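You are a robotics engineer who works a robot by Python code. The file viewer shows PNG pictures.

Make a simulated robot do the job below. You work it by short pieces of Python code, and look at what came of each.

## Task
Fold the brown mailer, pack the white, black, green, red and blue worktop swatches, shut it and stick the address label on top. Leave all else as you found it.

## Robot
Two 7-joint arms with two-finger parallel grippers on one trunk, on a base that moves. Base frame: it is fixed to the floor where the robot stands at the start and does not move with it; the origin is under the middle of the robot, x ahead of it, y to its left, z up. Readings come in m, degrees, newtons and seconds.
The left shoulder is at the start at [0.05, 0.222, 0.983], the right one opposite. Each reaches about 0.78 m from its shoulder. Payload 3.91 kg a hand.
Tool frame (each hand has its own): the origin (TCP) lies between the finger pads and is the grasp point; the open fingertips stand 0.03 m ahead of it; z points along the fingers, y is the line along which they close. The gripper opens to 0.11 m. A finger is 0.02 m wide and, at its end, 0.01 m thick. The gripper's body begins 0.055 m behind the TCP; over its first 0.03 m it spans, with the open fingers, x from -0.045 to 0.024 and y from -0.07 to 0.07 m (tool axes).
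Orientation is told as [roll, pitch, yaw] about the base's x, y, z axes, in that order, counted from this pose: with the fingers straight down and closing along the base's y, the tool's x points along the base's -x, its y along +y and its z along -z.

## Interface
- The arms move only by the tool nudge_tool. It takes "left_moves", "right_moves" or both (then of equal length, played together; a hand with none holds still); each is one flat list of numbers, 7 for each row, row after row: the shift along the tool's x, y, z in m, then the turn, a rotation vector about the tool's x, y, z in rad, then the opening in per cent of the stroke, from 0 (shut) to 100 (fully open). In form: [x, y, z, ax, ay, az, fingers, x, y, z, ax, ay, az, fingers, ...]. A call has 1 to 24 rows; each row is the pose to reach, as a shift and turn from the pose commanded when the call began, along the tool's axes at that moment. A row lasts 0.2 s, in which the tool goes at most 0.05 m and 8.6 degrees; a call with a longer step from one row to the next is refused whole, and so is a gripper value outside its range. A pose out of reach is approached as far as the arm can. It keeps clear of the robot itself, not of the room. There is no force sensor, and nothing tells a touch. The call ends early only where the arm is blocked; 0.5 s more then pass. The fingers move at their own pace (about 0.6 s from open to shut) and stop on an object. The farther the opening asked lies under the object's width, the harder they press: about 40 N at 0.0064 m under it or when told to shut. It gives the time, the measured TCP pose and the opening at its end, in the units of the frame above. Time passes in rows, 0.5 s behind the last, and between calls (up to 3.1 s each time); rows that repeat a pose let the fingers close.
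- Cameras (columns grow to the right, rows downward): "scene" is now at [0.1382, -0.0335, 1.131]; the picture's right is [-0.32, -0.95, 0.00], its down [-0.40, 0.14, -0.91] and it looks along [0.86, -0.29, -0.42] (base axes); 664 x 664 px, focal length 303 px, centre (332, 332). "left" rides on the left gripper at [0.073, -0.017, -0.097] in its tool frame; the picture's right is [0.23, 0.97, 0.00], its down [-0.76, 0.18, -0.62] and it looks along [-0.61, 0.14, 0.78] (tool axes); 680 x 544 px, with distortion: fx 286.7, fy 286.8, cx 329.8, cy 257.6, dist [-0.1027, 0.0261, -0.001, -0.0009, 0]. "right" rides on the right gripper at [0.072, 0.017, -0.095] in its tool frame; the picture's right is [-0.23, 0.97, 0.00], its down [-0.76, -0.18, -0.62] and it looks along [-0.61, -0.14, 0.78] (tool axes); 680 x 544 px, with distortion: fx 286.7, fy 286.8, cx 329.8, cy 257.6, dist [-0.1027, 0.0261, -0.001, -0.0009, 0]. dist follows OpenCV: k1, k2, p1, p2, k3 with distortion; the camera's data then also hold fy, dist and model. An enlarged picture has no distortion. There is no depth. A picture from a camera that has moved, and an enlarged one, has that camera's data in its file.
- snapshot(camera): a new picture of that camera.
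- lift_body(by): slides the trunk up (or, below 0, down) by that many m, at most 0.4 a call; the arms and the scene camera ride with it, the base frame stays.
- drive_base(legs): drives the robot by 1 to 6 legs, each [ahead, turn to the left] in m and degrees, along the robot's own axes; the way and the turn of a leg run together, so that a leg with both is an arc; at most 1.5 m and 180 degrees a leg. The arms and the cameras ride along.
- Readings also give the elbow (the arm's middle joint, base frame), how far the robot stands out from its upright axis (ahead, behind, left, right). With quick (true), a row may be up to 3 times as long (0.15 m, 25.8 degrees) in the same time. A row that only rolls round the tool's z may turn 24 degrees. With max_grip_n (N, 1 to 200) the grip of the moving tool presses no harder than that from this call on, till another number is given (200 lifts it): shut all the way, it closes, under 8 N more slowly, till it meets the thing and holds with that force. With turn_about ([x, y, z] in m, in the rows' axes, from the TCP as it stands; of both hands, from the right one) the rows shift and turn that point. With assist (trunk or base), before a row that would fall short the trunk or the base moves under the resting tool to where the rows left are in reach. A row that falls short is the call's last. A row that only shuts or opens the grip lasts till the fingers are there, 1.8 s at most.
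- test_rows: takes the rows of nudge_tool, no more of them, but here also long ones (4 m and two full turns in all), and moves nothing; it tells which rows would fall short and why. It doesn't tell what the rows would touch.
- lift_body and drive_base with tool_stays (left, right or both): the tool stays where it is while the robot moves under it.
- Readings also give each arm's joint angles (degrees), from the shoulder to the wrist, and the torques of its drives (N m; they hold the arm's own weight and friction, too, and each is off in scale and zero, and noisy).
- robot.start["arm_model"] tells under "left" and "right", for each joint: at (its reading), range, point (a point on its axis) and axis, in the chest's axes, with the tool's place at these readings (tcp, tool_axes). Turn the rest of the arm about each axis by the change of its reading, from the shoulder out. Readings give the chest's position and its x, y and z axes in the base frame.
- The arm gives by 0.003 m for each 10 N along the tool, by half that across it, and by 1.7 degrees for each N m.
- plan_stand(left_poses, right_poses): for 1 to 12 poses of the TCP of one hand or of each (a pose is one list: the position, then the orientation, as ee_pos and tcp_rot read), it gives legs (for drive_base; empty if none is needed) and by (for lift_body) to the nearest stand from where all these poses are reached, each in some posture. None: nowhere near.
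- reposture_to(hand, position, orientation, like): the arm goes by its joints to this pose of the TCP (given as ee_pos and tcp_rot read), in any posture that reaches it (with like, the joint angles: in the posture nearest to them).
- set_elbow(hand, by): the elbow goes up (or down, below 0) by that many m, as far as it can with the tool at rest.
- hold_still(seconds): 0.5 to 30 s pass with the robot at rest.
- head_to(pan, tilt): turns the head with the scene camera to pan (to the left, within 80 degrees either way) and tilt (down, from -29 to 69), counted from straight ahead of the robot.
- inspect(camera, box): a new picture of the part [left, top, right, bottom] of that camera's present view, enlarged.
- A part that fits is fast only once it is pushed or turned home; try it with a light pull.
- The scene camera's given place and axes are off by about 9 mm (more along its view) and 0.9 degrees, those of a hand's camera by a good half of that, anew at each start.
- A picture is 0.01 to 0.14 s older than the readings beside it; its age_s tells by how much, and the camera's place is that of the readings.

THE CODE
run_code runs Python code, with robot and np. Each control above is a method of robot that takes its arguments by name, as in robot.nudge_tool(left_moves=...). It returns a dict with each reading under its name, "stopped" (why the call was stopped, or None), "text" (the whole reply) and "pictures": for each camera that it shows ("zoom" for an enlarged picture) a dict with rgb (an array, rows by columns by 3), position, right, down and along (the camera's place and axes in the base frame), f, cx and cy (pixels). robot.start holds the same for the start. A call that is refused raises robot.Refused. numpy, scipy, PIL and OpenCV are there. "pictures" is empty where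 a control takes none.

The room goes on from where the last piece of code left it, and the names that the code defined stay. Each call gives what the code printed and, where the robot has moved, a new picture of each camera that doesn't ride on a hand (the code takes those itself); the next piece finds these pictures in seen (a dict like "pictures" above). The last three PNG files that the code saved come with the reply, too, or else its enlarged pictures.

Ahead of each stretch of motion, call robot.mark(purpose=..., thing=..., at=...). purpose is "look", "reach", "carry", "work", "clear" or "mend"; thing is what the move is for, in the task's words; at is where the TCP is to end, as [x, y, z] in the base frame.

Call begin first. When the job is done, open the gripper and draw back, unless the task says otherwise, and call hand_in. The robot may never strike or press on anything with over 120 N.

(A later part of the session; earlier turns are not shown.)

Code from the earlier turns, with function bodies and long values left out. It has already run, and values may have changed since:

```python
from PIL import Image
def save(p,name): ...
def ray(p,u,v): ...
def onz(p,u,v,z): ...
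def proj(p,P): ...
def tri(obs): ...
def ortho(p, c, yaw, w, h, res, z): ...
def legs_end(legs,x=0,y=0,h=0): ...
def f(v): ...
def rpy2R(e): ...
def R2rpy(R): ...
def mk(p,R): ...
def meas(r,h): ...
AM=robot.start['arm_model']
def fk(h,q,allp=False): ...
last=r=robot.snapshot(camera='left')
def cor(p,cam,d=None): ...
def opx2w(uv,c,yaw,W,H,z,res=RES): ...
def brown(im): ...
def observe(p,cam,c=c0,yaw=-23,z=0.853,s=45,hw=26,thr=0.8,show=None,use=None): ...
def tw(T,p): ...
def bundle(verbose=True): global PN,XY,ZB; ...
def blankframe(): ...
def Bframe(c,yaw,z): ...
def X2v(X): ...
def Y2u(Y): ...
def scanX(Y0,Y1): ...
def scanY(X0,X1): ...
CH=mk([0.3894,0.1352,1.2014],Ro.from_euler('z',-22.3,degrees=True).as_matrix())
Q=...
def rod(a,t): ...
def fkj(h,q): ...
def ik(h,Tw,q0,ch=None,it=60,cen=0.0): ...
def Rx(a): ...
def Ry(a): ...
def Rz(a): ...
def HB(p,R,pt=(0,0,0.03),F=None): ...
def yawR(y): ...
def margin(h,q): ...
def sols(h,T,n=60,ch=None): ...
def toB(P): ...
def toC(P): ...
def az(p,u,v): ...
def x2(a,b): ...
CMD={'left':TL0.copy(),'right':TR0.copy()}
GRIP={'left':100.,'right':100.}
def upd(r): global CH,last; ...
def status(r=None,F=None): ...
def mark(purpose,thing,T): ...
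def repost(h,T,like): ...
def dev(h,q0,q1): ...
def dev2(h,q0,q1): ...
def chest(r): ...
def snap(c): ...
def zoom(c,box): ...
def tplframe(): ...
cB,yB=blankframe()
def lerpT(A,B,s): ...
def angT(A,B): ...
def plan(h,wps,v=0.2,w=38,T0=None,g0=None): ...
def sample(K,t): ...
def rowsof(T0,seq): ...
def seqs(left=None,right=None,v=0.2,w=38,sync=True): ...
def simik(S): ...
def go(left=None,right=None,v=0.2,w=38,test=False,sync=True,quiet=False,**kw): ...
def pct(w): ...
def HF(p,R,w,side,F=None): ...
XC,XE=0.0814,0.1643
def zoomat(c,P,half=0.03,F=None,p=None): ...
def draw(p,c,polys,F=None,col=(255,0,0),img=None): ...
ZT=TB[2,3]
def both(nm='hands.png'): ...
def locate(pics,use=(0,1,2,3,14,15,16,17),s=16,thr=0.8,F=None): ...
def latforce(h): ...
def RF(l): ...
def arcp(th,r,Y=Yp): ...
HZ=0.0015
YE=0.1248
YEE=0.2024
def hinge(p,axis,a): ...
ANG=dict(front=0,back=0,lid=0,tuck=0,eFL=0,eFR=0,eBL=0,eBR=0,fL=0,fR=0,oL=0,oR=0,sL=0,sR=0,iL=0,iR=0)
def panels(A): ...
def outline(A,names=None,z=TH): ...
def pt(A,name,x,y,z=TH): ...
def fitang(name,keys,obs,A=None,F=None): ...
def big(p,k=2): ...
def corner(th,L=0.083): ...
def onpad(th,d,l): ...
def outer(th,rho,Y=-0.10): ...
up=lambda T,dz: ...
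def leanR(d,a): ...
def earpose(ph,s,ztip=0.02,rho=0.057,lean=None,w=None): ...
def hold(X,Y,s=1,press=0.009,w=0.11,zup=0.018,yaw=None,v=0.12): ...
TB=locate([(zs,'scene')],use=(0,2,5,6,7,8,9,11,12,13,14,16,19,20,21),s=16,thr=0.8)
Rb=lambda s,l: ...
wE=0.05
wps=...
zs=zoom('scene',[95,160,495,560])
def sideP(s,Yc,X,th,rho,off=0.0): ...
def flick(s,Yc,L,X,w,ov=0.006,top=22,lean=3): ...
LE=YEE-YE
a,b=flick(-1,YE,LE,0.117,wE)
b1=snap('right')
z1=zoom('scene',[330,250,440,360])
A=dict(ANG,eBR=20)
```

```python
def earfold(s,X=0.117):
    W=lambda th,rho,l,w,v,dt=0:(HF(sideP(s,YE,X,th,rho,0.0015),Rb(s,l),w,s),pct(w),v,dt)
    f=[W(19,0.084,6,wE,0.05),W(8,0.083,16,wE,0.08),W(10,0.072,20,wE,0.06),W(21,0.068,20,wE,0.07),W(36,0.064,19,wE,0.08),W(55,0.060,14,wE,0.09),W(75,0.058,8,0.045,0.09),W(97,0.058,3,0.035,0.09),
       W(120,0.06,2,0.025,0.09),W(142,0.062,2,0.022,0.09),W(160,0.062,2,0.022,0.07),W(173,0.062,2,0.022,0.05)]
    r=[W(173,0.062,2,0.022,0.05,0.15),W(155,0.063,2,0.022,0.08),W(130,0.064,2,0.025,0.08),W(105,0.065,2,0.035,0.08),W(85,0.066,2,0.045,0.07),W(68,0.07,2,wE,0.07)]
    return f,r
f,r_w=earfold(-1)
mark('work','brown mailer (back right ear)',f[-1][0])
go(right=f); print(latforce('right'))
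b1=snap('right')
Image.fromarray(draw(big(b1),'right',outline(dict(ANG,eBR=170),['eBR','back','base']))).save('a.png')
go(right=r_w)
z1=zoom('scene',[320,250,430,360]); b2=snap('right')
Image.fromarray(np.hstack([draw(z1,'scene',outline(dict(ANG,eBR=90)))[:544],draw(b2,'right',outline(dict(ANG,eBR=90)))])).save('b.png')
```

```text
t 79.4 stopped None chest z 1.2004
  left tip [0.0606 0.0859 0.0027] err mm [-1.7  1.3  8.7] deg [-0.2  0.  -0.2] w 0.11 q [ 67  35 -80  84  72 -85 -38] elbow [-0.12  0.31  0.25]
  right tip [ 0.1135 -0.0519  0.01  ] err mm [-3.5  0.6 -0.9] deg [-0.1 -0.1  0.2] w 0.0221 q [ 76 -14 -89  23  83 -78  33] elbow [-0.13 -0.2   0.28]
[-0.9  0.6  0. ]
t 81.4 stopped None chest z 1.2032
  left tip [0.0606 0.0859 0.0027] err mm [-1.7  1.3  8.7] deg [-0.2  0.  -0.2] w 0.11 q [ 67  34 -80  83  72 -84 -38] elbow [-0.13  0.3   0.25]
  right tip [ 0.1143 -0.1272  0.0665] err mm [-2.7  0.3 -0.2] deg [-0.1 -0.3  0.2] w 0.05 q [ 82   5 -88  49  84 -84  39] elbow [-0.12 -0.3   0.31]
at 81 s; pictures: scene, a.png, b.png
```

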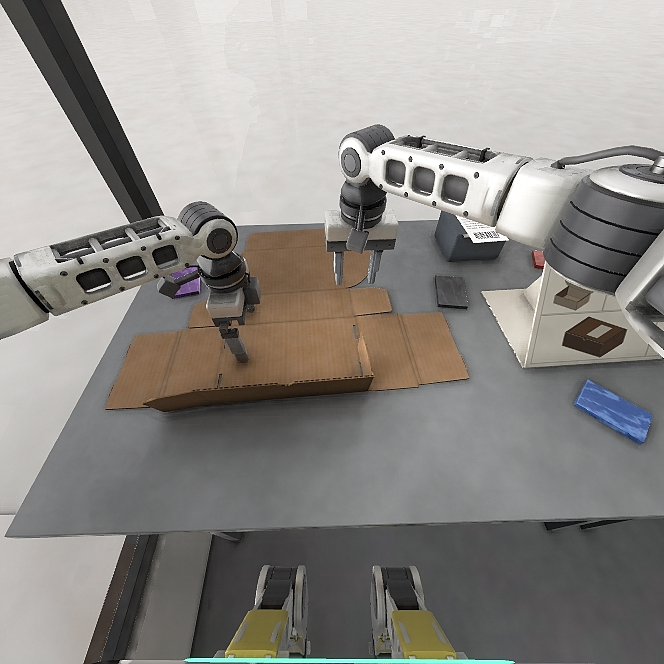

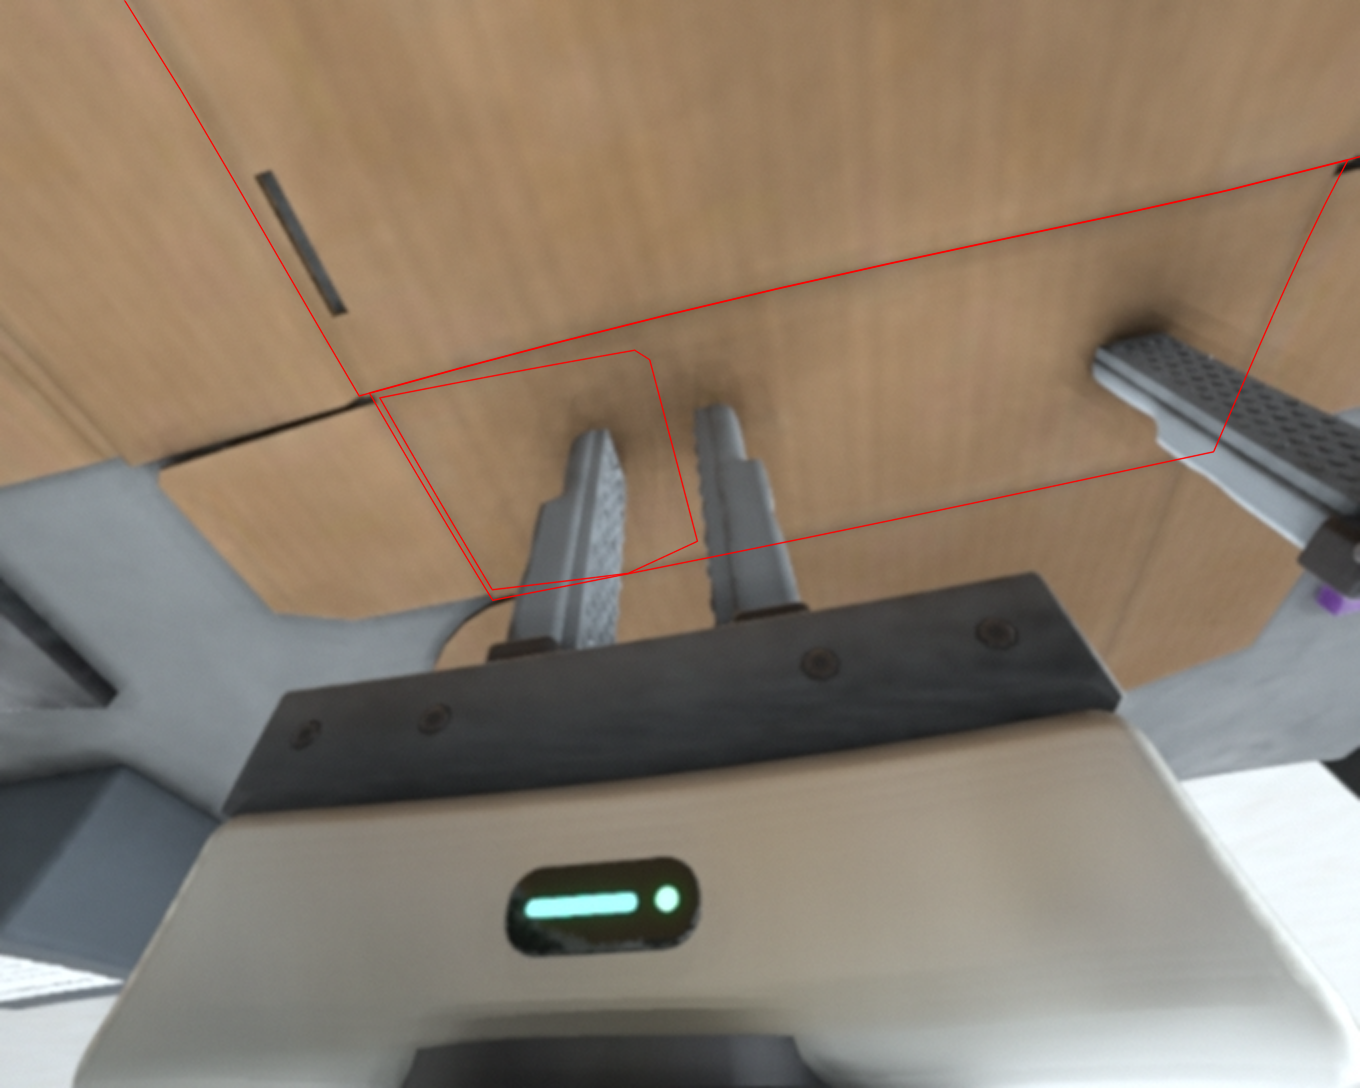

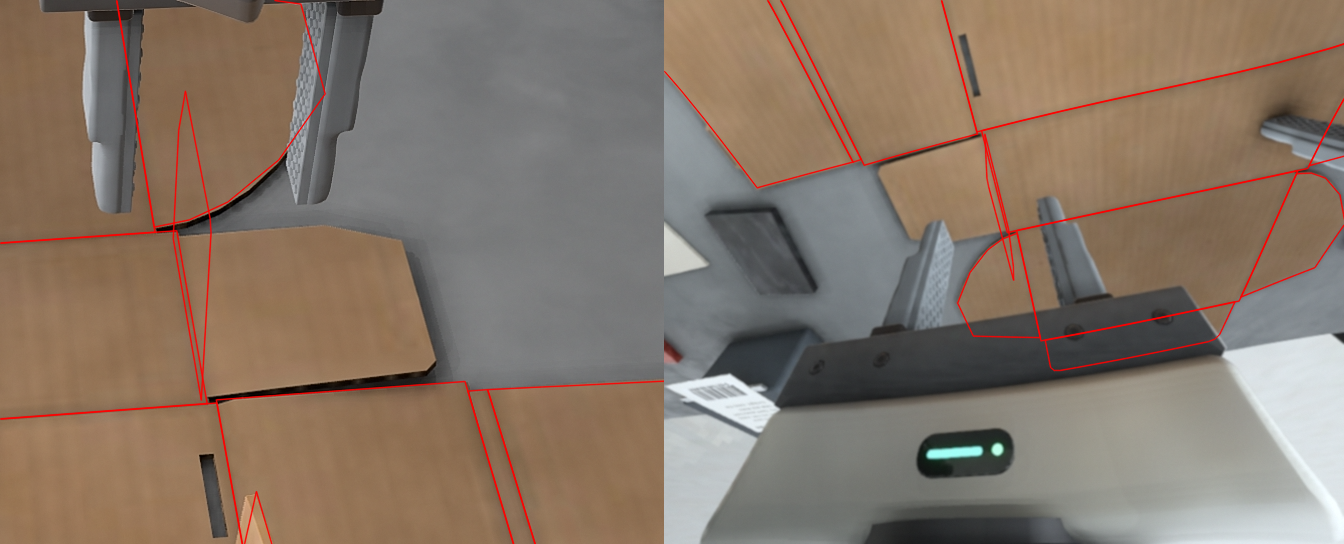

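```python
def WS(s,Yc,X,th,rho,l,w,v,dt=0): return (HF(sideP(s,Yc,X,th,rho,0.0015),Rb(s,l),w,s),pct(w),v,dt)
W=lambda *a:WS(-1,YE,0.117,*a)
wps=[(HF([0.117,-0.208,0.025],Rb(-1,8),wE,-1),None,0.15),(HF([0.117,-0.208,0.0015],Rb(-1,9),wE,-1),None,0.06),W(1.2,0.072,9,wE,0.03),W(1.2,0.072,9,wE,0.03,0.15)]
wps+=[W(t,rho,l,wE,v) for t,rho,l,v in((10,0.072,9,0.04),(20,0.072,10,0.05),(30,0.072,11,0.05),(40,0.070,12,0.05),(50,0.065,12,0.05))]
mark('mend','brown mailer (back right ear)',wps[-1][0])
go(right=wps); print(latforce('right'))
z1=zoom('scene',[320,250,430,360]); b2=snap('right')
Image.fromarray(np.hstack([draw(z1,'scene',outline(dict(ANG,eBR=54)))[:544],draw(b2,'right',outline(dict(ANG,eBR=54)))])).save('b.png')
```

```text
t 84.6 stopped None chest z 1.2007
  left tip [0.0607 0.086  0.0027] err mm [-1.6  1.4  8.7] deg [ 0.   0.  -0.1] w 0.11 q [ 67  34 -80  84  72 -85 -38] elbow [-0.12  0.31  0.25]
  right tip [ 0.1168 -0.1431  0.0544] err mm [-0.2  0.1 -1.2] deg [-0.5  0.  -0.1] w 0.0502 q [ 79  12 -84  53  88 -79  34] elbow [-0.13 -0.34  0.29]
[-0.3  3.1  0.6]
at 85 s; pictures: scene, b.png
```

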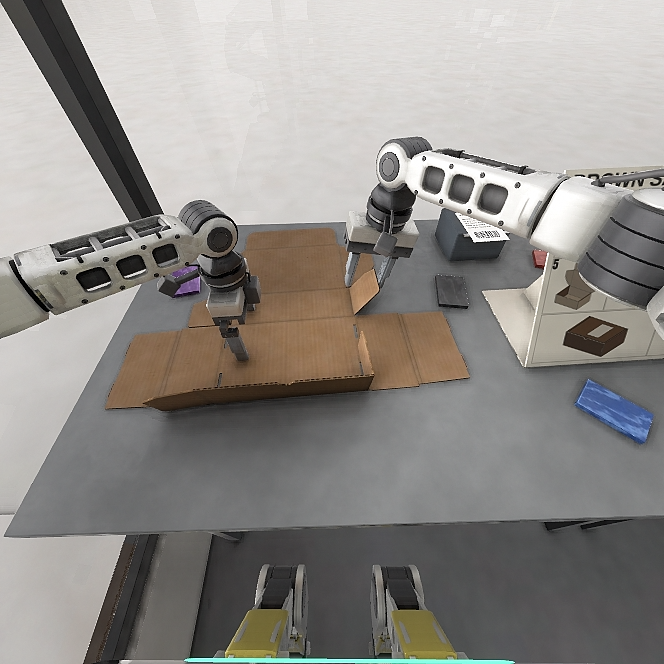

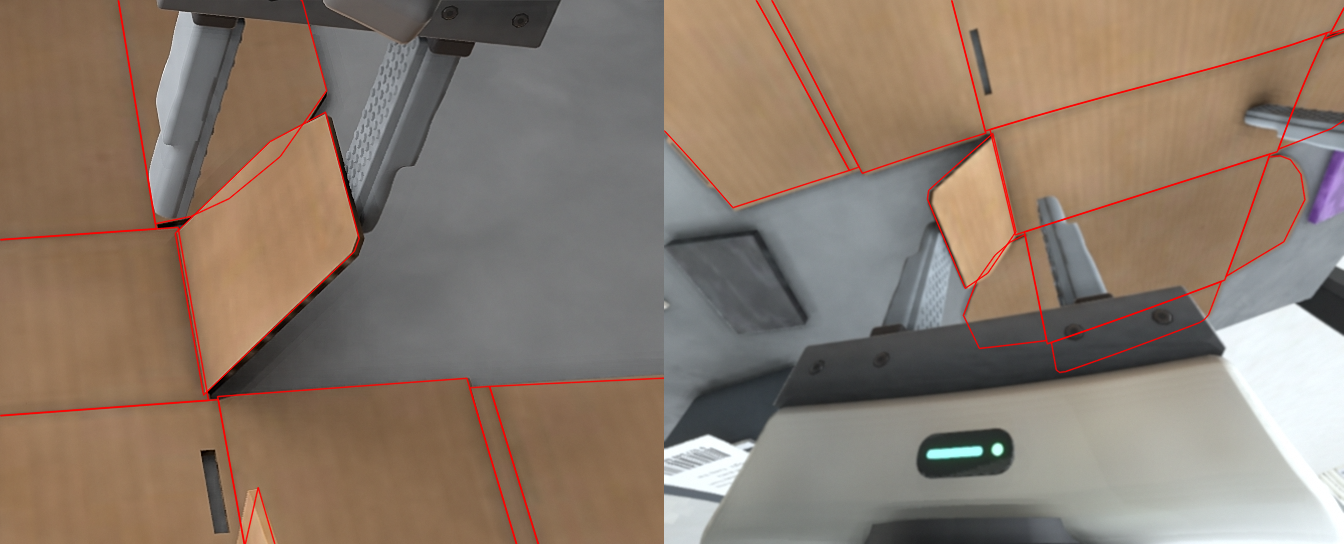

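```python
f2=[W(62,0.061,11,wE,0.07)]+f[6:]
mark('work','brown mailer (back right ear)',f2[-1][0])
go(right=f2+r_w)
z1=zoom('scene',[320,250,430,360]); b2=snap('right')
Image.fromarray(np.hstack([draw(z1,'scene',outline(dict(ANG,eBR=90)))[:544],draw(b2,'right',outline(dict(ANG,eBR=90)))])).save('b.png')
```

```text
t 88.2 stopped None chest z 1.203
  left tip [0.0607 0.086  0.0027] err mm [-1.6  1.4  8.7] deg [-0.1  0.  -0.1] w 0.11 q [ 67  34 -80  83  72 -84 -38] elbow [-0.12  0.31  0.26]
  right tip [ 0.1152 -0.1264  0.068 ] err mm [-1.8  1.   1.3] deg [ 0.1 -0.  -0. ] w 0.0497 q [ 81   4 -87  48  83 -85  38] elbow [-0.12 -0.29  0.31]
at 88 s; pictures: scene, b.png
```

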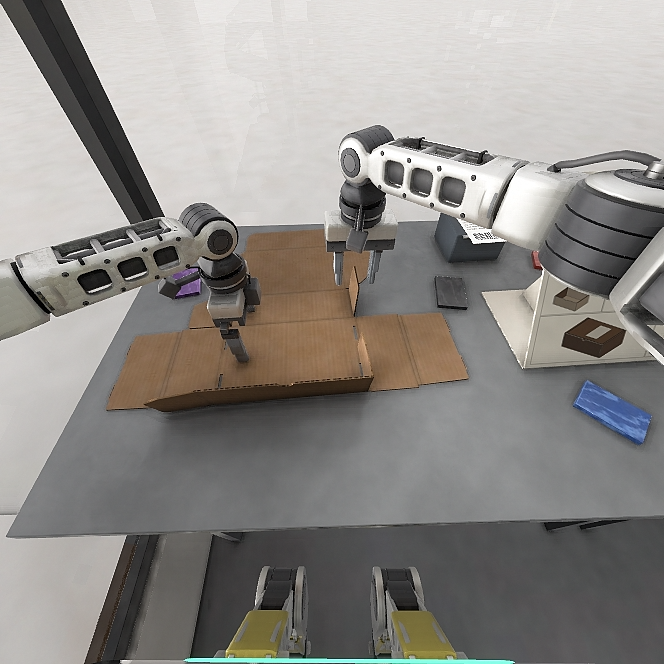

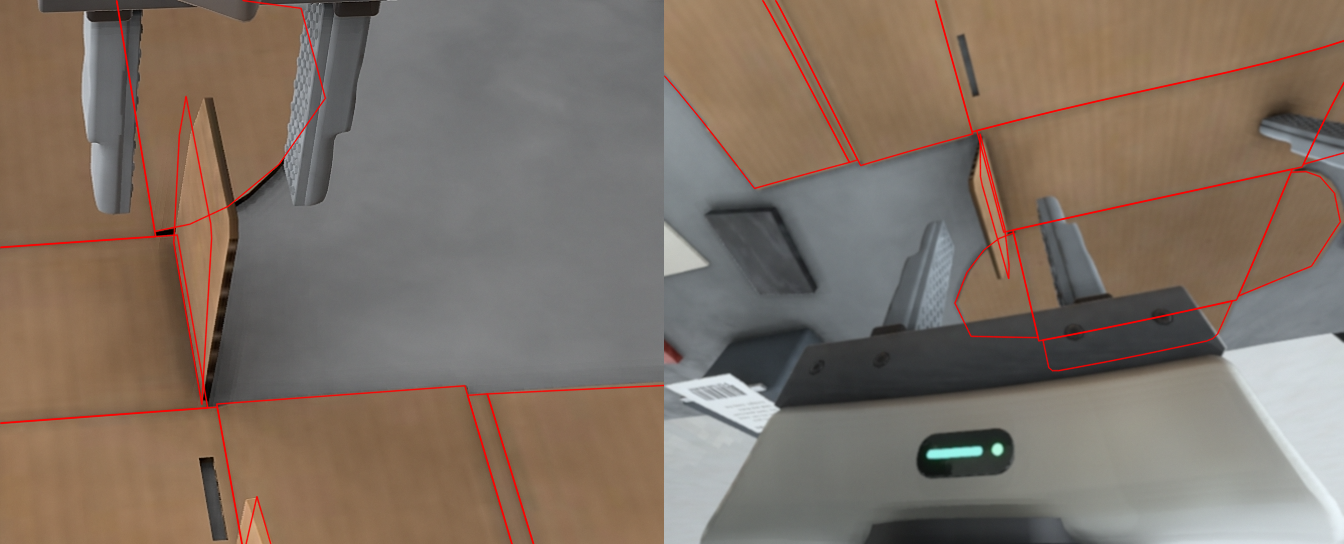

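```python
ANG['eBR']=86
TB0=Bframe(cB,yB,ZT)
def simik(S):
    for h,seq in S.items():
        q=Q[h].copy(); worst=0; mm=999; E=[]
        for T,g in seq:
            q,e=ik(h,T,q); worst=max(worst,e); mm=min(mm,margin(h,q)); E.append(tw(np.linalg.inv(TB0)@CH,fkj(h,q)[2][3])[0])
        E=np.array(E); print(' ik',h,'worst %.4f margin %.0f'%(worst,mm),q.round(0),'elbow',E.min(0).round(2),E.max(0).round(2))
Lw=[(up(CMD['left'],0.03),None,0.1),(HB([0.09,0.15,0.05],yawR(-45)),pct(0.07),0.2),(HF([0.117,0.212,0.035],Rb(1,3),wE,1),pct(wE),0.2)]
Rw=[(up(CMD['right'],0.035),None,0.12),(HB([0.075,-0.09,0.105],yawR(40)),pct(0.06),0.2),(HB([0.062,-0.08,0.06],yawR(80)),pct(0.10),0.2),(HB([0.062,-0.08,0.018],yawR(90)),100,0.15),(HB([0.062,-0.08,0.003],yawR(90)),None,0.06),(HB([0.062,-0.08,-0.006],yawR(90)),None,0.04)]
go(Lw,Rw,test=True,sync=False)
mark('reach','brown mailer (back left ear)',Lw[-1][0])
go(Lw,Rw,sync=False)
a1=snap('left'); zs=zoom('scene',[95,160,495,560])
G=locate([(zs,'scene'),(a1,'left')],use=(0,5,6,7,8,9,12,13,14,18,20,22),s=12,thr=0.8)
Image.fromarray(draw(big(a1),'left',outline(ANG))).save('a.png')
```

```text
rows 16
 ik left worst 0.0002 margin 25 [ 67.  41. -69.  70.  75. -87.  31.] elbow [-0.14  0.3   0.26] [-0.12  0.33  0.28]
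 ik right worst 0.0002 margin 25 [ 75.   3. -94.  58.  80. -78. -38.] elbow [-0.07 -0.3   0.28] [-0.06 -0.29  0.33]
every row is in reach
t 92.6 stopped None chest z 1.2035
  left tip [0.1163 0.1875 0.0355] err mm [-0.7  0.4 -0.8] deg [-0.1  0.1 -0. ] w 0.0508 q [ 67  41 -70  70  75 -87  32] elbow [-0.14  0.34  0.27]
  right tip [ 0.0613 -0.0803  0.0032] err mm [-0.7 -0.3  9.2] deg [-0.4  0.1  0.2] w 0.1094 q [ 76   3 -95  59  81 -79 -38] elbow [-0.12 -0.29  0.28]
scene 0 [0.3 0.2]; scene 5 [-0.4 -0.1]; scene 7 [ 2.1 -0.7]; scene 9 [-0.5  1.6]; scene 14 [-0.1  0.7]; scene 20 [0.1 0.4]; left 5 [ 1.  -0.3]; left 9 [1.3 0. ]; left 14 [1.2 0.4]; left 20 [1.4 0.1]; 
shift mm [ 1.1 -0. ] turn 0.18
at 93 s; pictures: scene, a.png
```

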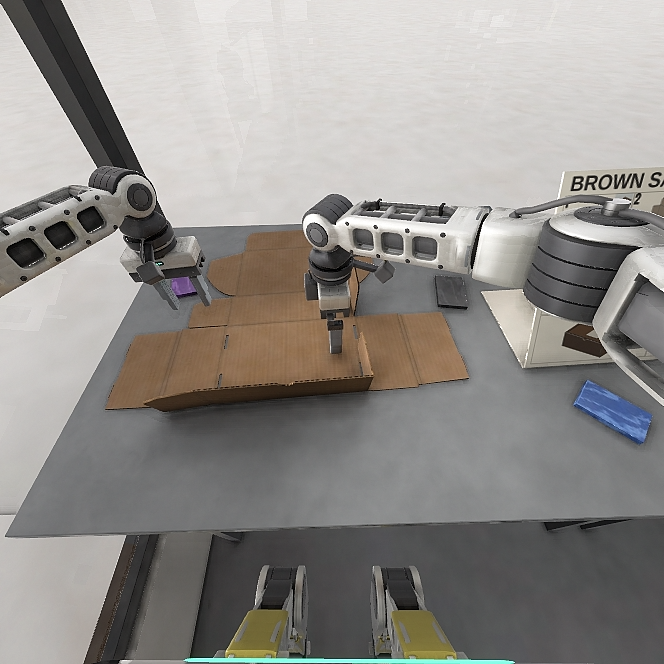

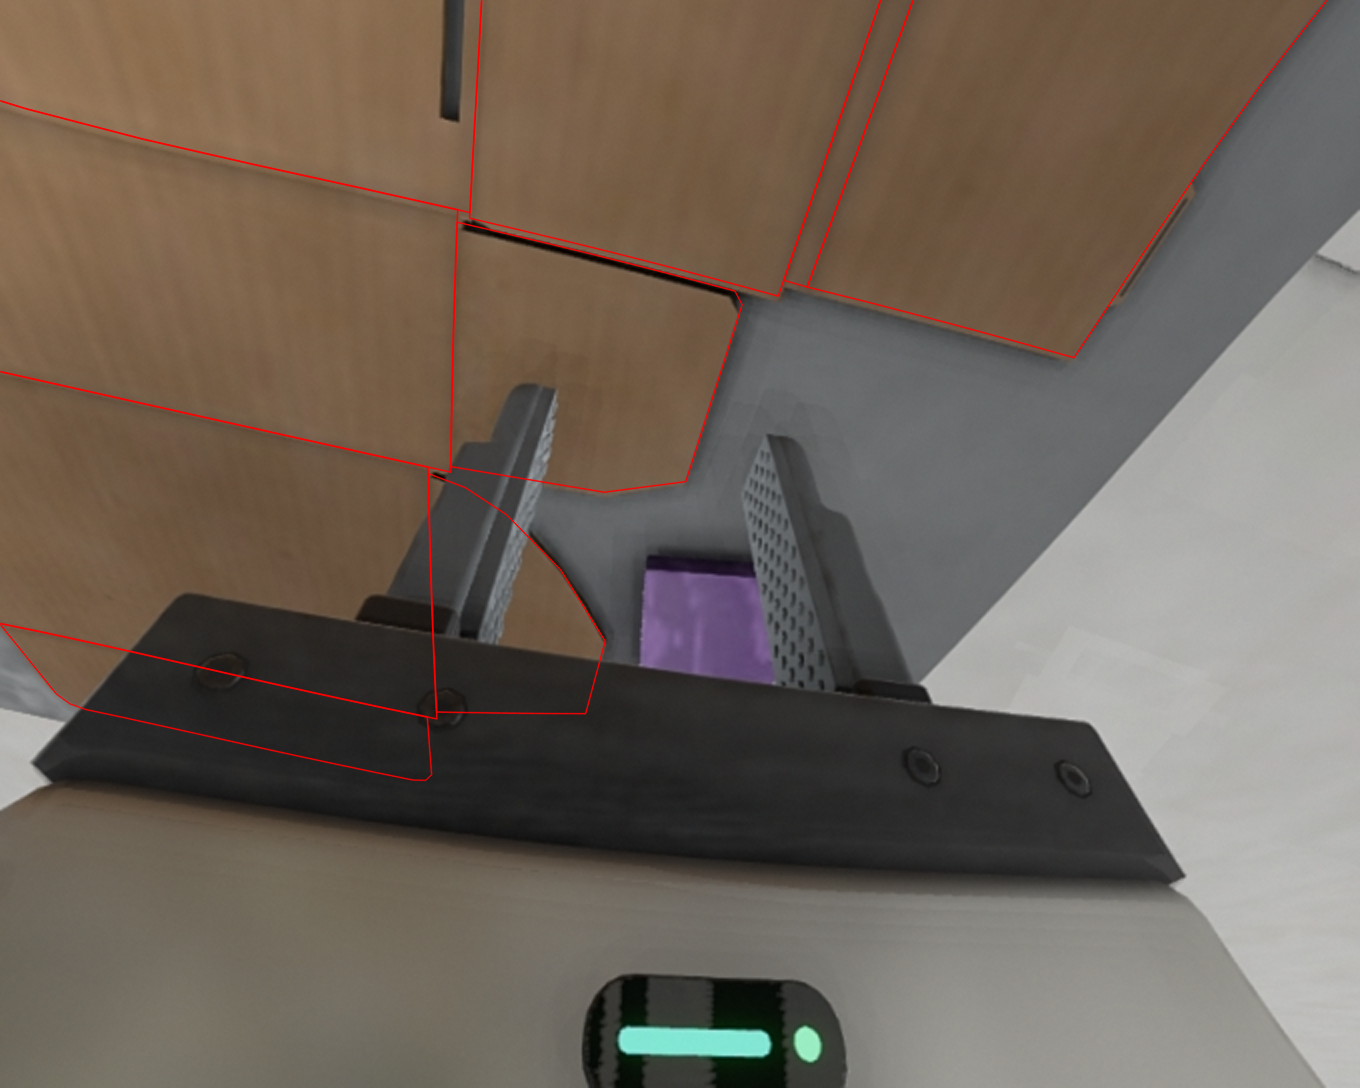

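```python
TB=TB@mk([0.001,0,0],Rz(0.15))
a,b=flick(1,YE,LE,0.117,wE,top=20)
W=lambda *a:WS(1,YE,0.117,*a)
b+=[W(t,rho,l,wE,0.05) for t,rho,l in((29,0.0715,6),(39,0.070,10),(50,0.065,12))]
mark('work','brown mailer (back left ear)',b[-1][0])
go(left=a+b); F=latforce('left'); print(F)
a1=snap('left'); im1=draw(a1,'left',outline(dict(ANG,eBL=54)))
if F[1]<-1.8:
    f,r_w=earfold(1); f[-1]=W(175,0.062,2,0.022,0.05); r_w[0]=W(175,0.062,2,0.022,0.05,0.15)
    mark('work','brown mailer (back left ear)',f[-1][0])
    go(left=[W(62,0.061,11,wE,0.07)]+f[6:]+r_w)
a2=snap('left'); Image.fromarray(np.hstack([im1,draw(a2,'left',outline(dict(ANG,eBL=90)))])).save('a.png')
```

```text
t 95.7 stopped None chest z 1.2007
  left tip [0.1167 0.1542 0.0615] err mm [-0.3 11.   5.9] deg [1.6 0.1 0.3] w 0.0519 q [ 68  40 -68  71  81 -87  33] elbow [-0.13  0.33  0.27]
  right tip [ 0.0601 -0.0805  0.0033] err mm [-0.7 -0.3  9.3] deg [-0.3  0.1  0.2] w 0.1094 q [ 76   3 -94  59  81 -79 -38] elbow [-0.13 -0.29  0.28]
[  2.4 -14.    2.5]
t 99.3 stopped None chest z 1.2008
  left tip [0.118  0.1287 0.0675] err mm [1.  1.2 0.8] deg [-0.2  0.2 -0.2] w 0.0504 q [ 72  34 -71  71  75 -92  39] elbow [-0.12  0.3   0.28]
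  right tip [ 0.0602 -0.0808  0.0032] err mm [-0.6 -0.6  9.2] deg [-0.3  0.   0.1] w 0.1095 q [ 77   3 -94  59  81 -79 -38] elbow [-0.13 -0.29  0.28]
at 99 s; pictures: scene, a.png
```

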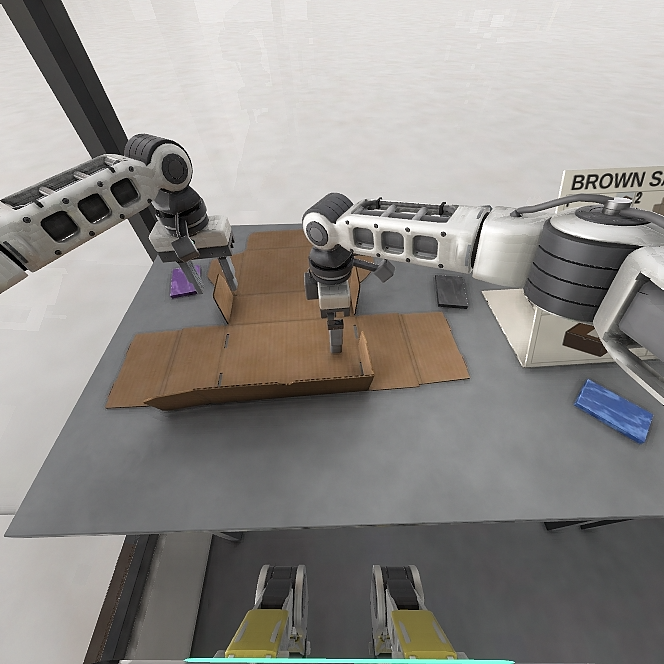

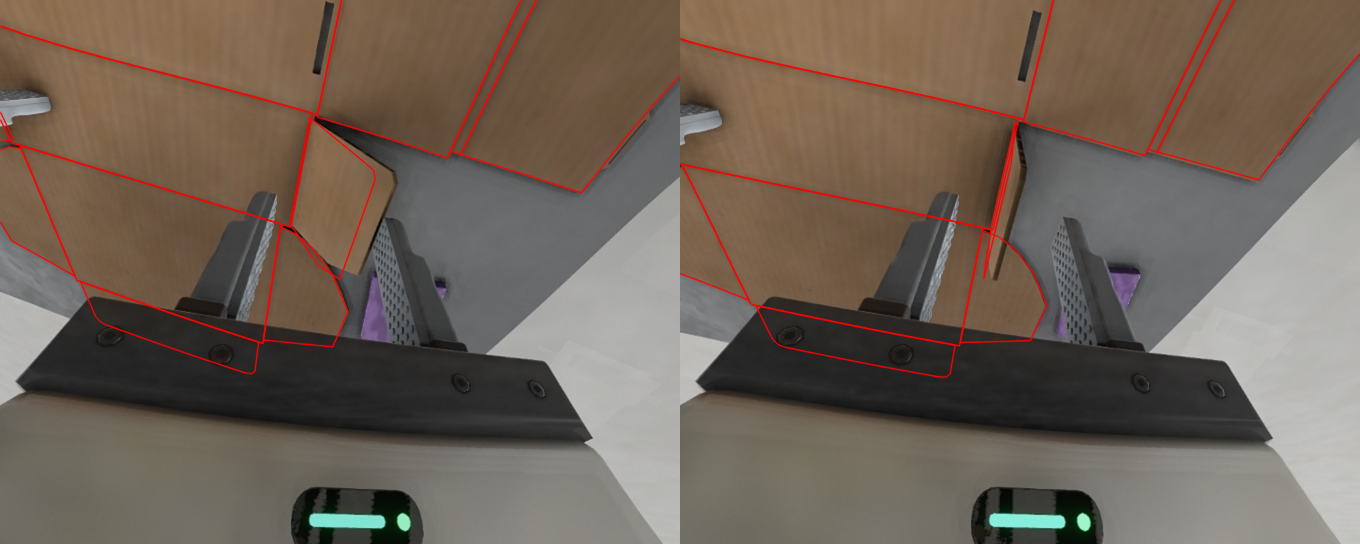

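```python
ANG['eBL']=86
def ep(ph,lean,w=None,z=0.016,rho=0.057): return earpose(ph,1,ztip=z,rho=rho,lean=lean,w=w)
T0_,g0_=ep(-35,22,0.004,rho=0.066)
wps=[(up(CMD['left'],0.035),None,0.12),(HB([0.0,0.19,0.115],leanR([1,0],8)@yawR(-45)),pct(0.025),0.25),(HB([-0.125,0.185,0.11],leanR([1,0],18)@yawR(-85)),g0_,0.25),(up(T0_,0.045),g0_,0.15),(T0_,g0_,0.1)]
wps+=[(*ep(ph,l,w),0.05) for ph,l,w in((-12,24,0.004),(0,24,0.004),(15,24,0.004),(30,24,0.004),(45,23,0.006))]
go(left=wps,test=True)
mark('work','brown mailer (front left ear)',wps[-1][0])
go(left=wps,max_grip_n=9); print(latforce('left'))
a1=snap('left'); z1=zoom('scene',[120,310,280,450])
A=dict(ANG,front=85,eFL=45)
Image.fromarray(draw(big(a1),'left',outline(A,['front','eFL','base','oL']))).save('a.png'); Image.fromarray(draw(z1,'scene',outline(A,['front','eFL','base','oL']))).save('b.png')
```

```text
rows 26
 ik left worst 0.0246 margin 0 [ 13.  71. -35. 127.  60. -62. -38.] elbow [-0.33  0.3   0.17] [-0.11  0.43  0.32]
left hand would fall short: row 12, 13, 14, 15, 16, 17 (row 12: joint 4 at its end (1 is at the shoulder); short by 0.024 m and 7.0 degrees; another posture of the arm reaches the last pose; with assist the robot looks for a place from which the rows are in reach)
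STOPPED time_s: 101.0
left_ee_pos: [0.9111, 0.194, 0.988]
left_tcp_rot: [2.6, -4.7, -47.3]
left_grip_width: 0.0307
left_joint angles: [71.2, 53.3, -70.4, 103.0, 76.0, -93.3, 22.0]
left_joint torques: [12.18, 1.66, 5.84, 0.6, 0.01, -0.04, -0.02]
left_elbow: [0.7774, 0.4628, 1.1485]
right_ee_pos: [0.8613, -0.0502, 0.8835]
right_tcp_rot: [0.0, 0.1, 72.9]
right_grip_width: 0.1096
right_joint angles: [76.6, 3.1, -94.3, 59.4, 80.7, -79.1, -37.4]
right_joint torques: [12.7, -0.85, 4.16, 0.17, 0.23, -0.06, 0.02]
right_elbow: [0.6189, -0.1963, 1.1308]
left joints allow a turn about the tool's z of: [190.0, -150.0]
trunk travel left (down, up): [-0.444, 0.038]
robot x, y, heading: [0.3873, 0.1371, -22.4]
stands out: [0.577, 0.293, 0.517, 0.293]
chest position: [0.3883, 0.1331, 1.2019]
chest axes: [[0.9253, -0.3793, 0.001], [0.3793, 0.9253, 0.0021], [-0.0017, -0.0015, 1.0]]
head pan, tilt: [0.0, 52.0]
stopped in row 7 (left hand): the arm was blocked; the commanded pose is now the measured one
t 101.0 stopped stopped in row 7 (left hand): the arm was blocked; the commanded pose is now the measured one chest z 1.2019
  left tip [0.0393 0.1677 0.1083] err mm [160.4 -17.5  -1.8] deg [-11.   11.4  52.7] w 0.0307 q [ 71  53 -70 103  76 -93  22] elbow [-0.17  0.39  0.3 ]
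  right tip [ 0.0607 -0.0803  0.0037] err mm [-0.  -0.1  9.7] deg [-0.1  0.   0.2] w 0.1096 q [ 77   3 -94  59  81 -79 -37] elbow [-0.13 -0.29  0.28]
[-0.1  0.1 -0. ]
at 101 s; pictures: scene, a.png, b.png
```

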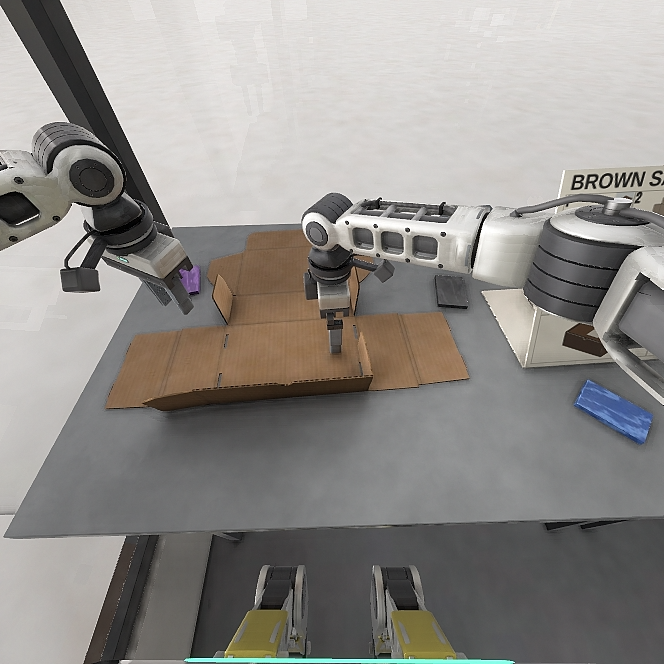

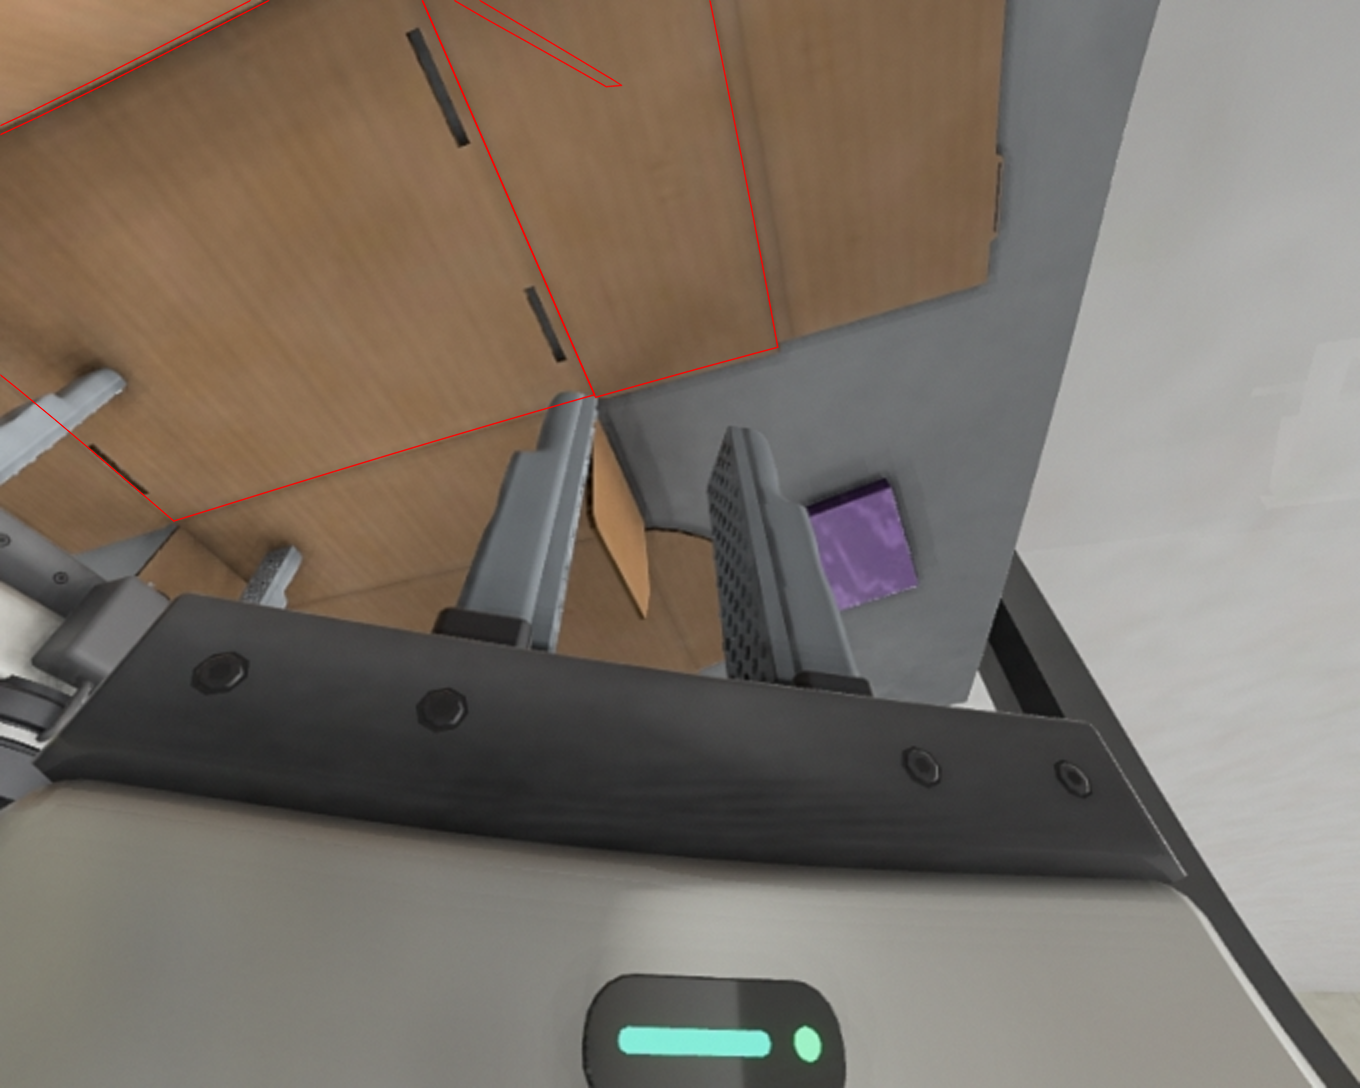

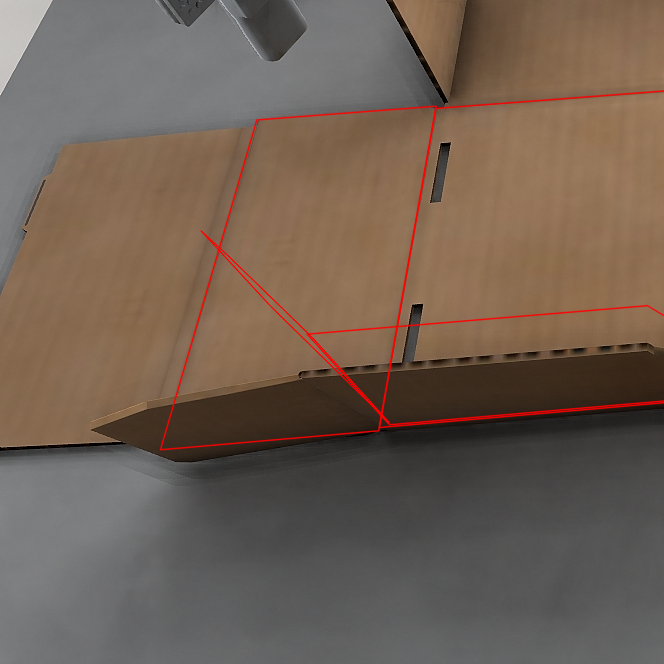

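```python
for h in CMD: CMD[h]=meas(last,h)
GRIP['left']=pct(0.0307)
def swivel(h,q,T,by,ch=None):
    q=q.copy(); z0=fkj(h,q)[2][3][2]; rg=np.array(AM[h]['range'])
    for _ in range(200):
        E,J,P=fkj(h,q); n=np.linalg.svd(J)[2][-1]; dz=fkj(h,q+n*0.5)[2][3][2]-P[3][2]; rem=z0+by-P[3][2]
        if abs(rem)<0.002 or abs(dz)<2e-5: break
        q2,e=ik(h,T,q+n*np.sign(dz*rem)*1.5,ch=ch)
        if e>1e-3 or margin(h,q2)<2: break
        q=q2
    return q
YMAX=0.365
def trace(h,seq,q=None):
    q=Q[h].copy() if q is None else q.copy(); worst=0; mm=999; E=[]
    for T,g in seq:
        q,e=ik(h,T,q); worst=max(worst,e); mm=min(mm,margin(h,q)); E.append(tw(np.linalg.inv(TB0)@CH,fkj(h,q)[2][3])[0])
    return worst,mm,np.array(E),q
def show(h,wps,q=None,**k):
    S,n=seqs(**{h:wps},**k); w,m,E,q=trace(h,S[h],q); print(h,'n',n,'worst %.4f margin %.0f'%(w,m),q.round(0),'elbow',E.min(0).round(2),E.max(0).round(2))
_go=go
def go(left=None,right=None,force=False,**kw):
    if not kw.get('test') and not force:
        S,n=seqs(left,right,kw.get('v',0.2),kw.get('w',38),kw.get('sync',True))
        for h,s in S.items():
            w,m,E,q=trace(h,s)
            assert E[:,1].max()<=max(YMAX,E[0,1]+0.002),'elbow too far left %.3f'%E[:,1].max()
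        idx=np.unique(np.linspace(0,n-1,min(n,24)).round().astype(int))
        t=robot.test_rows(**{h+'_moves':rowsof(CMD[h],[s[i] for i in idx]) for h,s in S.items()})['text']
        assert 'short' not in t,t
    r=_go(left,right,**kw)
    if r is not None and r['stopped']:
        for h in CMD: CMD[h]=meas(last,h)
        raise RuntimeError('stopped')
    return r
def earA(ph,s=1,lean=12,w=0.004,z=0.016,rho=0.057):
    "flat side of the outer finger on the ear, the hand turning with it"
    t=np.radians(ph); H=np.array([-XC,s*YE]); e=np.array([np.sin(t),s*np.cos(t)]); n=np.array([np.cos(t),-s*np.sin(t)])
    c=H+e*(rho-0.0055)-n*0.0115
    return HF([c[0],c[1],z],leanR(n,lean)@yawR(-s*ph),w,s),pct(w)
def earplan():
    T0_=HB([-0.135,0.178,0.018],leanR([1,0],8)@yawR(0))
    a=[(HB([-0.04,0.175,0.105],yawR(-12)),pct(0.015),0.2),(HB([-0.125,0.178,0.10],yawR(0)),pct(0.004),0.2),(HB([-0.135,0.178,0.06],leanR([1,0],3)@yawR(0)),None,0.15),(T0_,None,0.12)]
    b=[(*earA(ph,w=w),0.05) for ph,w in((0,0.004),(15,0.004),(30,0.004),(45,0.02),(60,0.045),(75,0.068),(90,0.074))]
    c=[(*earpose(ph,1),0.06) for ph in(105,120,135,150,165,176)]
    return a,b,c
a,b,c=earplan()
for by in(0.08,0.12,0.16,-0.08,-0.12,-0.16):
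    q=swivel('left',Q['left'],CMD['left'],by); print(by,q.round(0),tw(np.linalg.inv(TB0)@CH,fkj('left',q)[2][3])[0].round(2)); show('left',a+b+c,q)
```

```text
0.08 [  98.   54. -106.  103.   89.  -77.   24.] [-0.17  0.38  0.38]
left n 31 worst 0.0001 margin 4 [  95.   39. -120.  119.   81.  -65.   -5.] elbow [-0.26  0.32  0.34] [-0.12  0.42  0.38]
0.12 [ 111.   51. -123.  103.   95.  -68.   24.] [-0.17  0.37  0.42]
left n 31 worst 0.0001 margin 4 [ 109.   31. -136.  119.   88.  -50.   -3.] elbow [-0.25  0.29  0.37] [-0.11  0.42  0.42]
0.16 [ 122.   44. -139.  103.  104.  -58.   22.] [-0.17  0.35  0.46]
left n 31 worst 0.0001 margin 0 [ 112.   28. -140.  119.   90.  -46.   -3.] elbow [-0.24  0.27  0.39] [-0.11  0.41  0.47]
-0.08 [  49.   43.  -39.  103.   61. -110.   15.] [-0.18  0.34  0.22]
left n 31 worst 0.0001 margin 0 [  41.   38.  -57.  119.   57. -105.  -20.] elbow [-0.32  0.32  0.18] [-0.19  0.4   0.21]
-0.12 [  47.   41.  -36.  103.   58. -113.   14.] [-0.18  0.33  0.21]
left n 31 worst 0.0001 margin 0 [  41.   38.  -57.  119.   56. -105.  -20.] elbow [-0.32  0.32  0.18] [-0.19  0.4   0.21]
-0.16 [  47.   41.  -36.  103.   58. -113.   14.] [-0.18  0.33  0.21]
left n 31 worst 0.0001 margin 0 [  41.   38.  -57.  119.   56. -105.  -20.] elbow [-0.32  0.32  0.18] [-0.19  0.4   0.21]
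at 101 s; pictures: none, as the robot has not moved
```

```python
CHs=CH.copy()
def evalstand(back,dz,wps,turn=0,bys=(0,0.06,0.12,0.16,-0.06,-0.1,-0.14)):
    global CH
    D=CHs@mk([-back,0,dz],Rz(turn))@np.linalg.inv(CHs); CH=D@CHs; keep=CMD['left'].copy(); CMD['left']=D@keep
    try:
        for by in bys:
            q=swivel('left',Q['left'],CMD['left'],by); S,n=seqs(left=wps); w,m,E,q=trace('left',S['left'],q)
            print(back,dz,turn,by,'worst %.4f margin %.0f Ymax %.3f'%(w,m,E[:,1].max()),'z',E[:,2].min().round(2),E[:,2].max().round(2),q.round(0))
    finally: CH=CHs.copy(); CMD['left']=keep
for back in(0.08,0.14): evalstand(back,0,a+b+c)
evalstand(0.1,-0.1,a+b+c)
```

```text
0.08 0 0 0 worst 0.0002 margin 18 Ymax 0.404 z 0.27 0.3 [ 69.  38. -84. 100.  73. -86. -23.]
0.08 0 0 0.06 worst 0.0002 margin 21 Ymax 0.404 z 0.32 0.36 [  87.   36. -108.  100.   84.  -71.  -20.]
0.08 0 0 0.12 worst 0.0001 margin 13 Ymax 0.390 z 0.38 0.42 [ 102.   29. -129.  100.   97.  -56.  -20.]
0.08 0 0 0.16 worst 0.0001 margin 0 Ymax 0.367 z 0.4 0.47 [ 107.   25. -137.  100.  103.  -50.  -21.]
0.08 0 0 -0.06 worst 0.0002 margin 4 Ymax 0.385 z 0.2 0.24 [ 53.  34. -63. 100.  61. -98. -28.]
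0.08 0 0 -0.1 worst 0.0002 margin 0 Ymax 0.374 z 0.18 0.21 [  50.   33.  -59.  100.   59. -101.  -30.]
0.08 0 0 -0.14 worst 0.0002 margin 0 Ymax 0.374 z 0.18 0.21 [  50.   33.  -59.  100.   59. -101.  -30.]
0.14 0 0 0 worst 0.0002 margin 18 Ymax 0.382 z 0.26 0.3 [ 71.  31. -83.  83.  74. -85. -33.]
0.14 0 0 0.06 worst 0.0001 margin 31 Ymax 0.383 z 0.32 0.36 [  85.   30. -105.   83.   88.  -73.  -31.]
0.14 0 0 0.12 worst 0.0001 margin 16 Ymax 0.365 z 0.36 0.42 [  97.   26. -123.   83.  101.  -62.  -32.]
0.14 0 0 0.16 worst 0.0001 margin 0 Ymax 0.336 z 0.37 0.46 [ 101.   23. -130.   83.  107.  -57.  -33.]
0.14 0 0 -0.06 worst 0.0002 margin 4 Ymax 0.359 z 0.19 0.24 [ 59.  28. -64.  83.  62. -96. -37.]
0.14 0 0 -0.1 worst 0.0002 margin 0 Ymax 0.345 z 0.17 0.22 [ 56.  26. -59.  83.  58. -99. -39.]
0.14 0 0 -0.14 worst 0.0002 margin 0 Ymax 0.345 z 0.17 0.22 [ 56.  26. -59.  83.  58. -99. -39.]
0.1 -0.1 0 0 worst 0.0001 margin 6 Ymax 0.402 z 0.2 0.23 [ 77.  36. -76.  99.  81. -98. -24.]
0.1 -0.1 0 0.06 worst 0.0001 margin 19 Ymax 0.405 z 0.25 0.29 [ 95.  37. -99.  99.  93. -84. -24.]
0.1 -0.1 0 0.12 worst 0.0001 margin 20 Ymax 0.394 z 0.31 0.35 [ 110.   33. -119.   99.  105.  -70.  -26.]
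0.1 -0.1 0 0.16 worst 0.0001 margin 0 Ymax 0.367 z 0.33 0.4 [ 117.   29. -129.   99.  112.  -63.  -28.]
0.1 -0.1 0 -0.06 worst 0.0001 margin 0 Ymax 0.396 z 0.15 0.21 [  71.   35.  -67.   99.   76. -104.  -26.]
0.1 -0.1 0 -0.1 worst 0.0001 margin 0 Ymax 0.396 z 0.14 0.21 [  71.   35.  -67.   99.   76. -104.  -26.]
0.1 -0.1 0 -0.14 worst 0.0001 margin 0 Ymax 0.396 z 0.14 0.21 [  71.   35.  -67.   99.   76. -104.  -26.]
at 101 s; pictures: none, as the robot has not moved
```

```python
def earT(ph,w=None,rho=0.052,Wt=None,depth=0.035,dz=0,ty=None,tx=None):
    s=1;t=np.radians(ph); H=np.array([-0.0885,YE]); e=np.array([np.sin(t),np.cos(t)]); n=np.array([np.cos(t),-np.sin(t)])
    c=H+e*rho-n*(0.0015+0.0075*abs(np.cos(t))+0.0105*abs(np.sin(t))); xp=c[0]-0.0075
    near=np.interp(ph,[45,90,110,140,180],[-0.110,-0.106,-0.104,-0.093,-0.090])
    if w is None: w=max(xp-near,0.004)
    if ty is None: ty=np.interp(ph,[-30,0,45,90,130,176],[26,26,25,17,6,0])
    if tx is None: tx=np.interp(ph,[-30,0,30,70,140],[-16,-14,-6,0,6])
    R=Ry(-tx)@Rx(ty)@yawR(-90)
    return HB([xp,c[1],0.07+dz],R,pt=(0,w/2,0.03-depth)),pct(w)
print(earT(0)[0][:3,2]@TB[:3,:3])
def earplan():
    a=[(*earT(-5,0.012,dz=0.075),0.2),(*earT(-42,0.004,rho=0.062,dz=0.06),0.15),(*earT(-42,0.004,rho=0.062),0.12)]
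    b=[(*earT(ph,w),0.05) for ph,w in((-15,0.004),(0,0.004),(15,0.004),(30,0.004),(45,0.015),(60,0.04),(75,0.064),(90,None))]
    c=[(*earT(ph),0.06) for ph in(105,120,135,150,165,177)]
    return a,b,c
a,b,c=earplan()
for T,g,v in a+b+c: print(toB(tw(T,[0,0,.03]))[0].round(3),toB(tw(T,[0,0,-.19]))[0].round(3),round(g*1.1))
evalstand(0,0,a+b+c)
```

```text
[-0.2174  0.4384 -0.8721]
[-0.124  0.191  0.116] [-0.075  0.095  0.308] 12
[-0.159  0.177  0.1  ] [-0.104  0.08   0.29 ] 4
[-0.159  0.177  0.04 ] [-0.104  0.08   0.23 ] 4
[-0.131  0.187  0.04 ] [-0.079  0.091  0.231] 4
[-0.115  0.192  0.04 ] [-0.067  0.096  0.232] 4
[-0.101  0.193  0.039] [-0.067  0.098  0.235] 4
[-0.087  0.191  0.039] [-0.066  0.097  0.237] 4
[-0.079  0.186  0.039] [-0.066  0.093  0.238] 15
[-0.079  0.177  0.038] [-0.074  0.093  0.242] 40
[-0.081  0.163  0.037] [-0.083  0.089  0.244] 64
[-0.074  0.147  0.036] [-0.08   0.083  0.246] 62
[-0.072  0.132  0.034] [-0.083  0.083  0.248] 62
[-0.069  0.117  0.033] [-0.086  0.083  0.25 ] 57
[-0.069  0.101  0.033] [-0.09   0.081  0.251] 46
[-0.072  0.088  0.033] [-0.095  0.075  0.252] 34
[-0.078  0.078  0.034] [-0.101  0.073  0.253] 20
[-0.083  0.073  0.035] [-0.106  0.073  0.254] 6
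0 0 0 0 worst 0.0002 margin 0 Ymax 0.376 z 0.28 0.32 [ 71.  47. -90. 126.  65. -85.  -5.]
0 0 0 0.06 worst 0.0002 margin 8 Ymax 0.379 z 0.32 0.36 [  82.   46. -103.  126.   68.  -78.   -2.]
0 0 0 0.12 worst 0.0002 margin 15 Ymax 0.366 z 0.38 0.43 [ 100.   40. -123.  126.   74.  -64.    3.]
0 0 0 0.16 worst 0.0002 margin 3 Ymax 0.345 z 0.43 0.47 [ 110.   34. -135.  126.   77.  -54.    6.]
0 0 0 -0.06 worst 0.0002 margin 0 Ymax 0.370 z 0.24 0.32 [ 71.  47. -90. 126.  65. -85.  -5.]
0 0 0 -0.1 worst 0.0002 margin 0 Ymax 0.370 z 0.21 0.32 [ 71.  47. -90. 126.  65. -85.  -5.]
0 0 0 -0.14 worst 0.0002 margin 0 Ymax 0.370 z 0.21 0.32 [ 71.  47. -90. 126.  65. -85.  -5.]
at 101 s; pictures: none, as the robot has not moved
```

```python
Rw=hold(-0.012,-0.08,s=-1,zup=0.014)
Lw=[(*earT(-5,0.012,dz=0.075),0.15)]
YMAX=0.38
mark('mend','brown mailer (front left ear)',Lw[-1][0])
go(Lw,Rw,sync=False)
r=robot.set_elbow(hand='left',by=0.13); upd(r); status(); print(r['stands out'])
YMAX=0.37
a=[(*earT(-33,0.004,rho=0.06,dz=0.06),0.15),(*earT(-33,0.004,rho=0.06),0.12)]
show('left',a+b+c)
mark('work','brown mailer (front left ear)',b[5][0])
go(left=a+b[:6],max_grip_n=9); print(latforce('left'))
a1=snap('left'); z1=zoom('scene',[120,310,280,450])
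A=dict(ANG,front=84,eFL=60)
Image.fromarray(draw(big(a1),'left',outline(A,['front','eFL','base','oL']))).save('a.png'); Image.fromarray(draw(z1,'scene',outline(A,['front','eFL','base','oL']))).save('b.png')
```

```text
t 103.7 stopped None chest z 1.2022
  left tip [-0.122   0.1924  0.1161] err mm [2.  1.3 0.1] deg [ 0.3  0.3 -0.1] w 0.0129 q [  94   49 -104  123   94 -108  -14] elbow [-0.15  0.37  0.36]
  right tip [-0.0115 -0.0792  0.0031] err mm [0.5 0.8 9.1] deg [-0.1 -0.   0. ] w 0.11 q [ 76  12 -97  83  78 -79 -22] elbow [-0.13 -0.33  0.28]
t 105.1 stopped None chest z 1.2026
  left tip [-0.122   0.1923  0.1165] err mm [2.  1.2 0.5] deg [ 0.1  0.2 -0. ] w 0.0129 q [ 125   34 -142  123  109  -80  -20] elbow [-0.15  0.31  0.48]
  right tip [-0.0115 -0.0792  0.0031] err mm [0.5 0.8 9.1] deg [-0.1 -0.   0. ] w 0.11 q [ 76  12 -97  83  78 -79 -22] elbow [-0.13 -0.33  0.28]
[0.505, 0.293, 0.448, 0.323]
left n 22 worst 0.0002 margin 1 [ 112.   31. -138.  126.   78.  -51.    8.] elbow [-0.14  0.28  0.44] [-0.11  0.3   0.48]
t 108.2 stopped None chest z 1.2039
  left tip [-0.0791  0.176   0.038 ] err mm [-0.1 -0.5 -0.2] deg [-0.2  0.1  0.3] w 0.0401 q [  98   43 -123  118   80  -85   -8] elbow [-0.13  0.34  0.37]
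  right tip [-0.0115 -0.0792  0.0031] err mm [0.5 0.8 9.1] deg [-0.1 -0.   0. ] w 0.11 q [ 76  12 -97  83  78 -79 -22] elbow [-0.13 -0.33  0.28]
[-0.8  0.4  0.2]
at 108 s; pictures: scene, a.png, b.png
```

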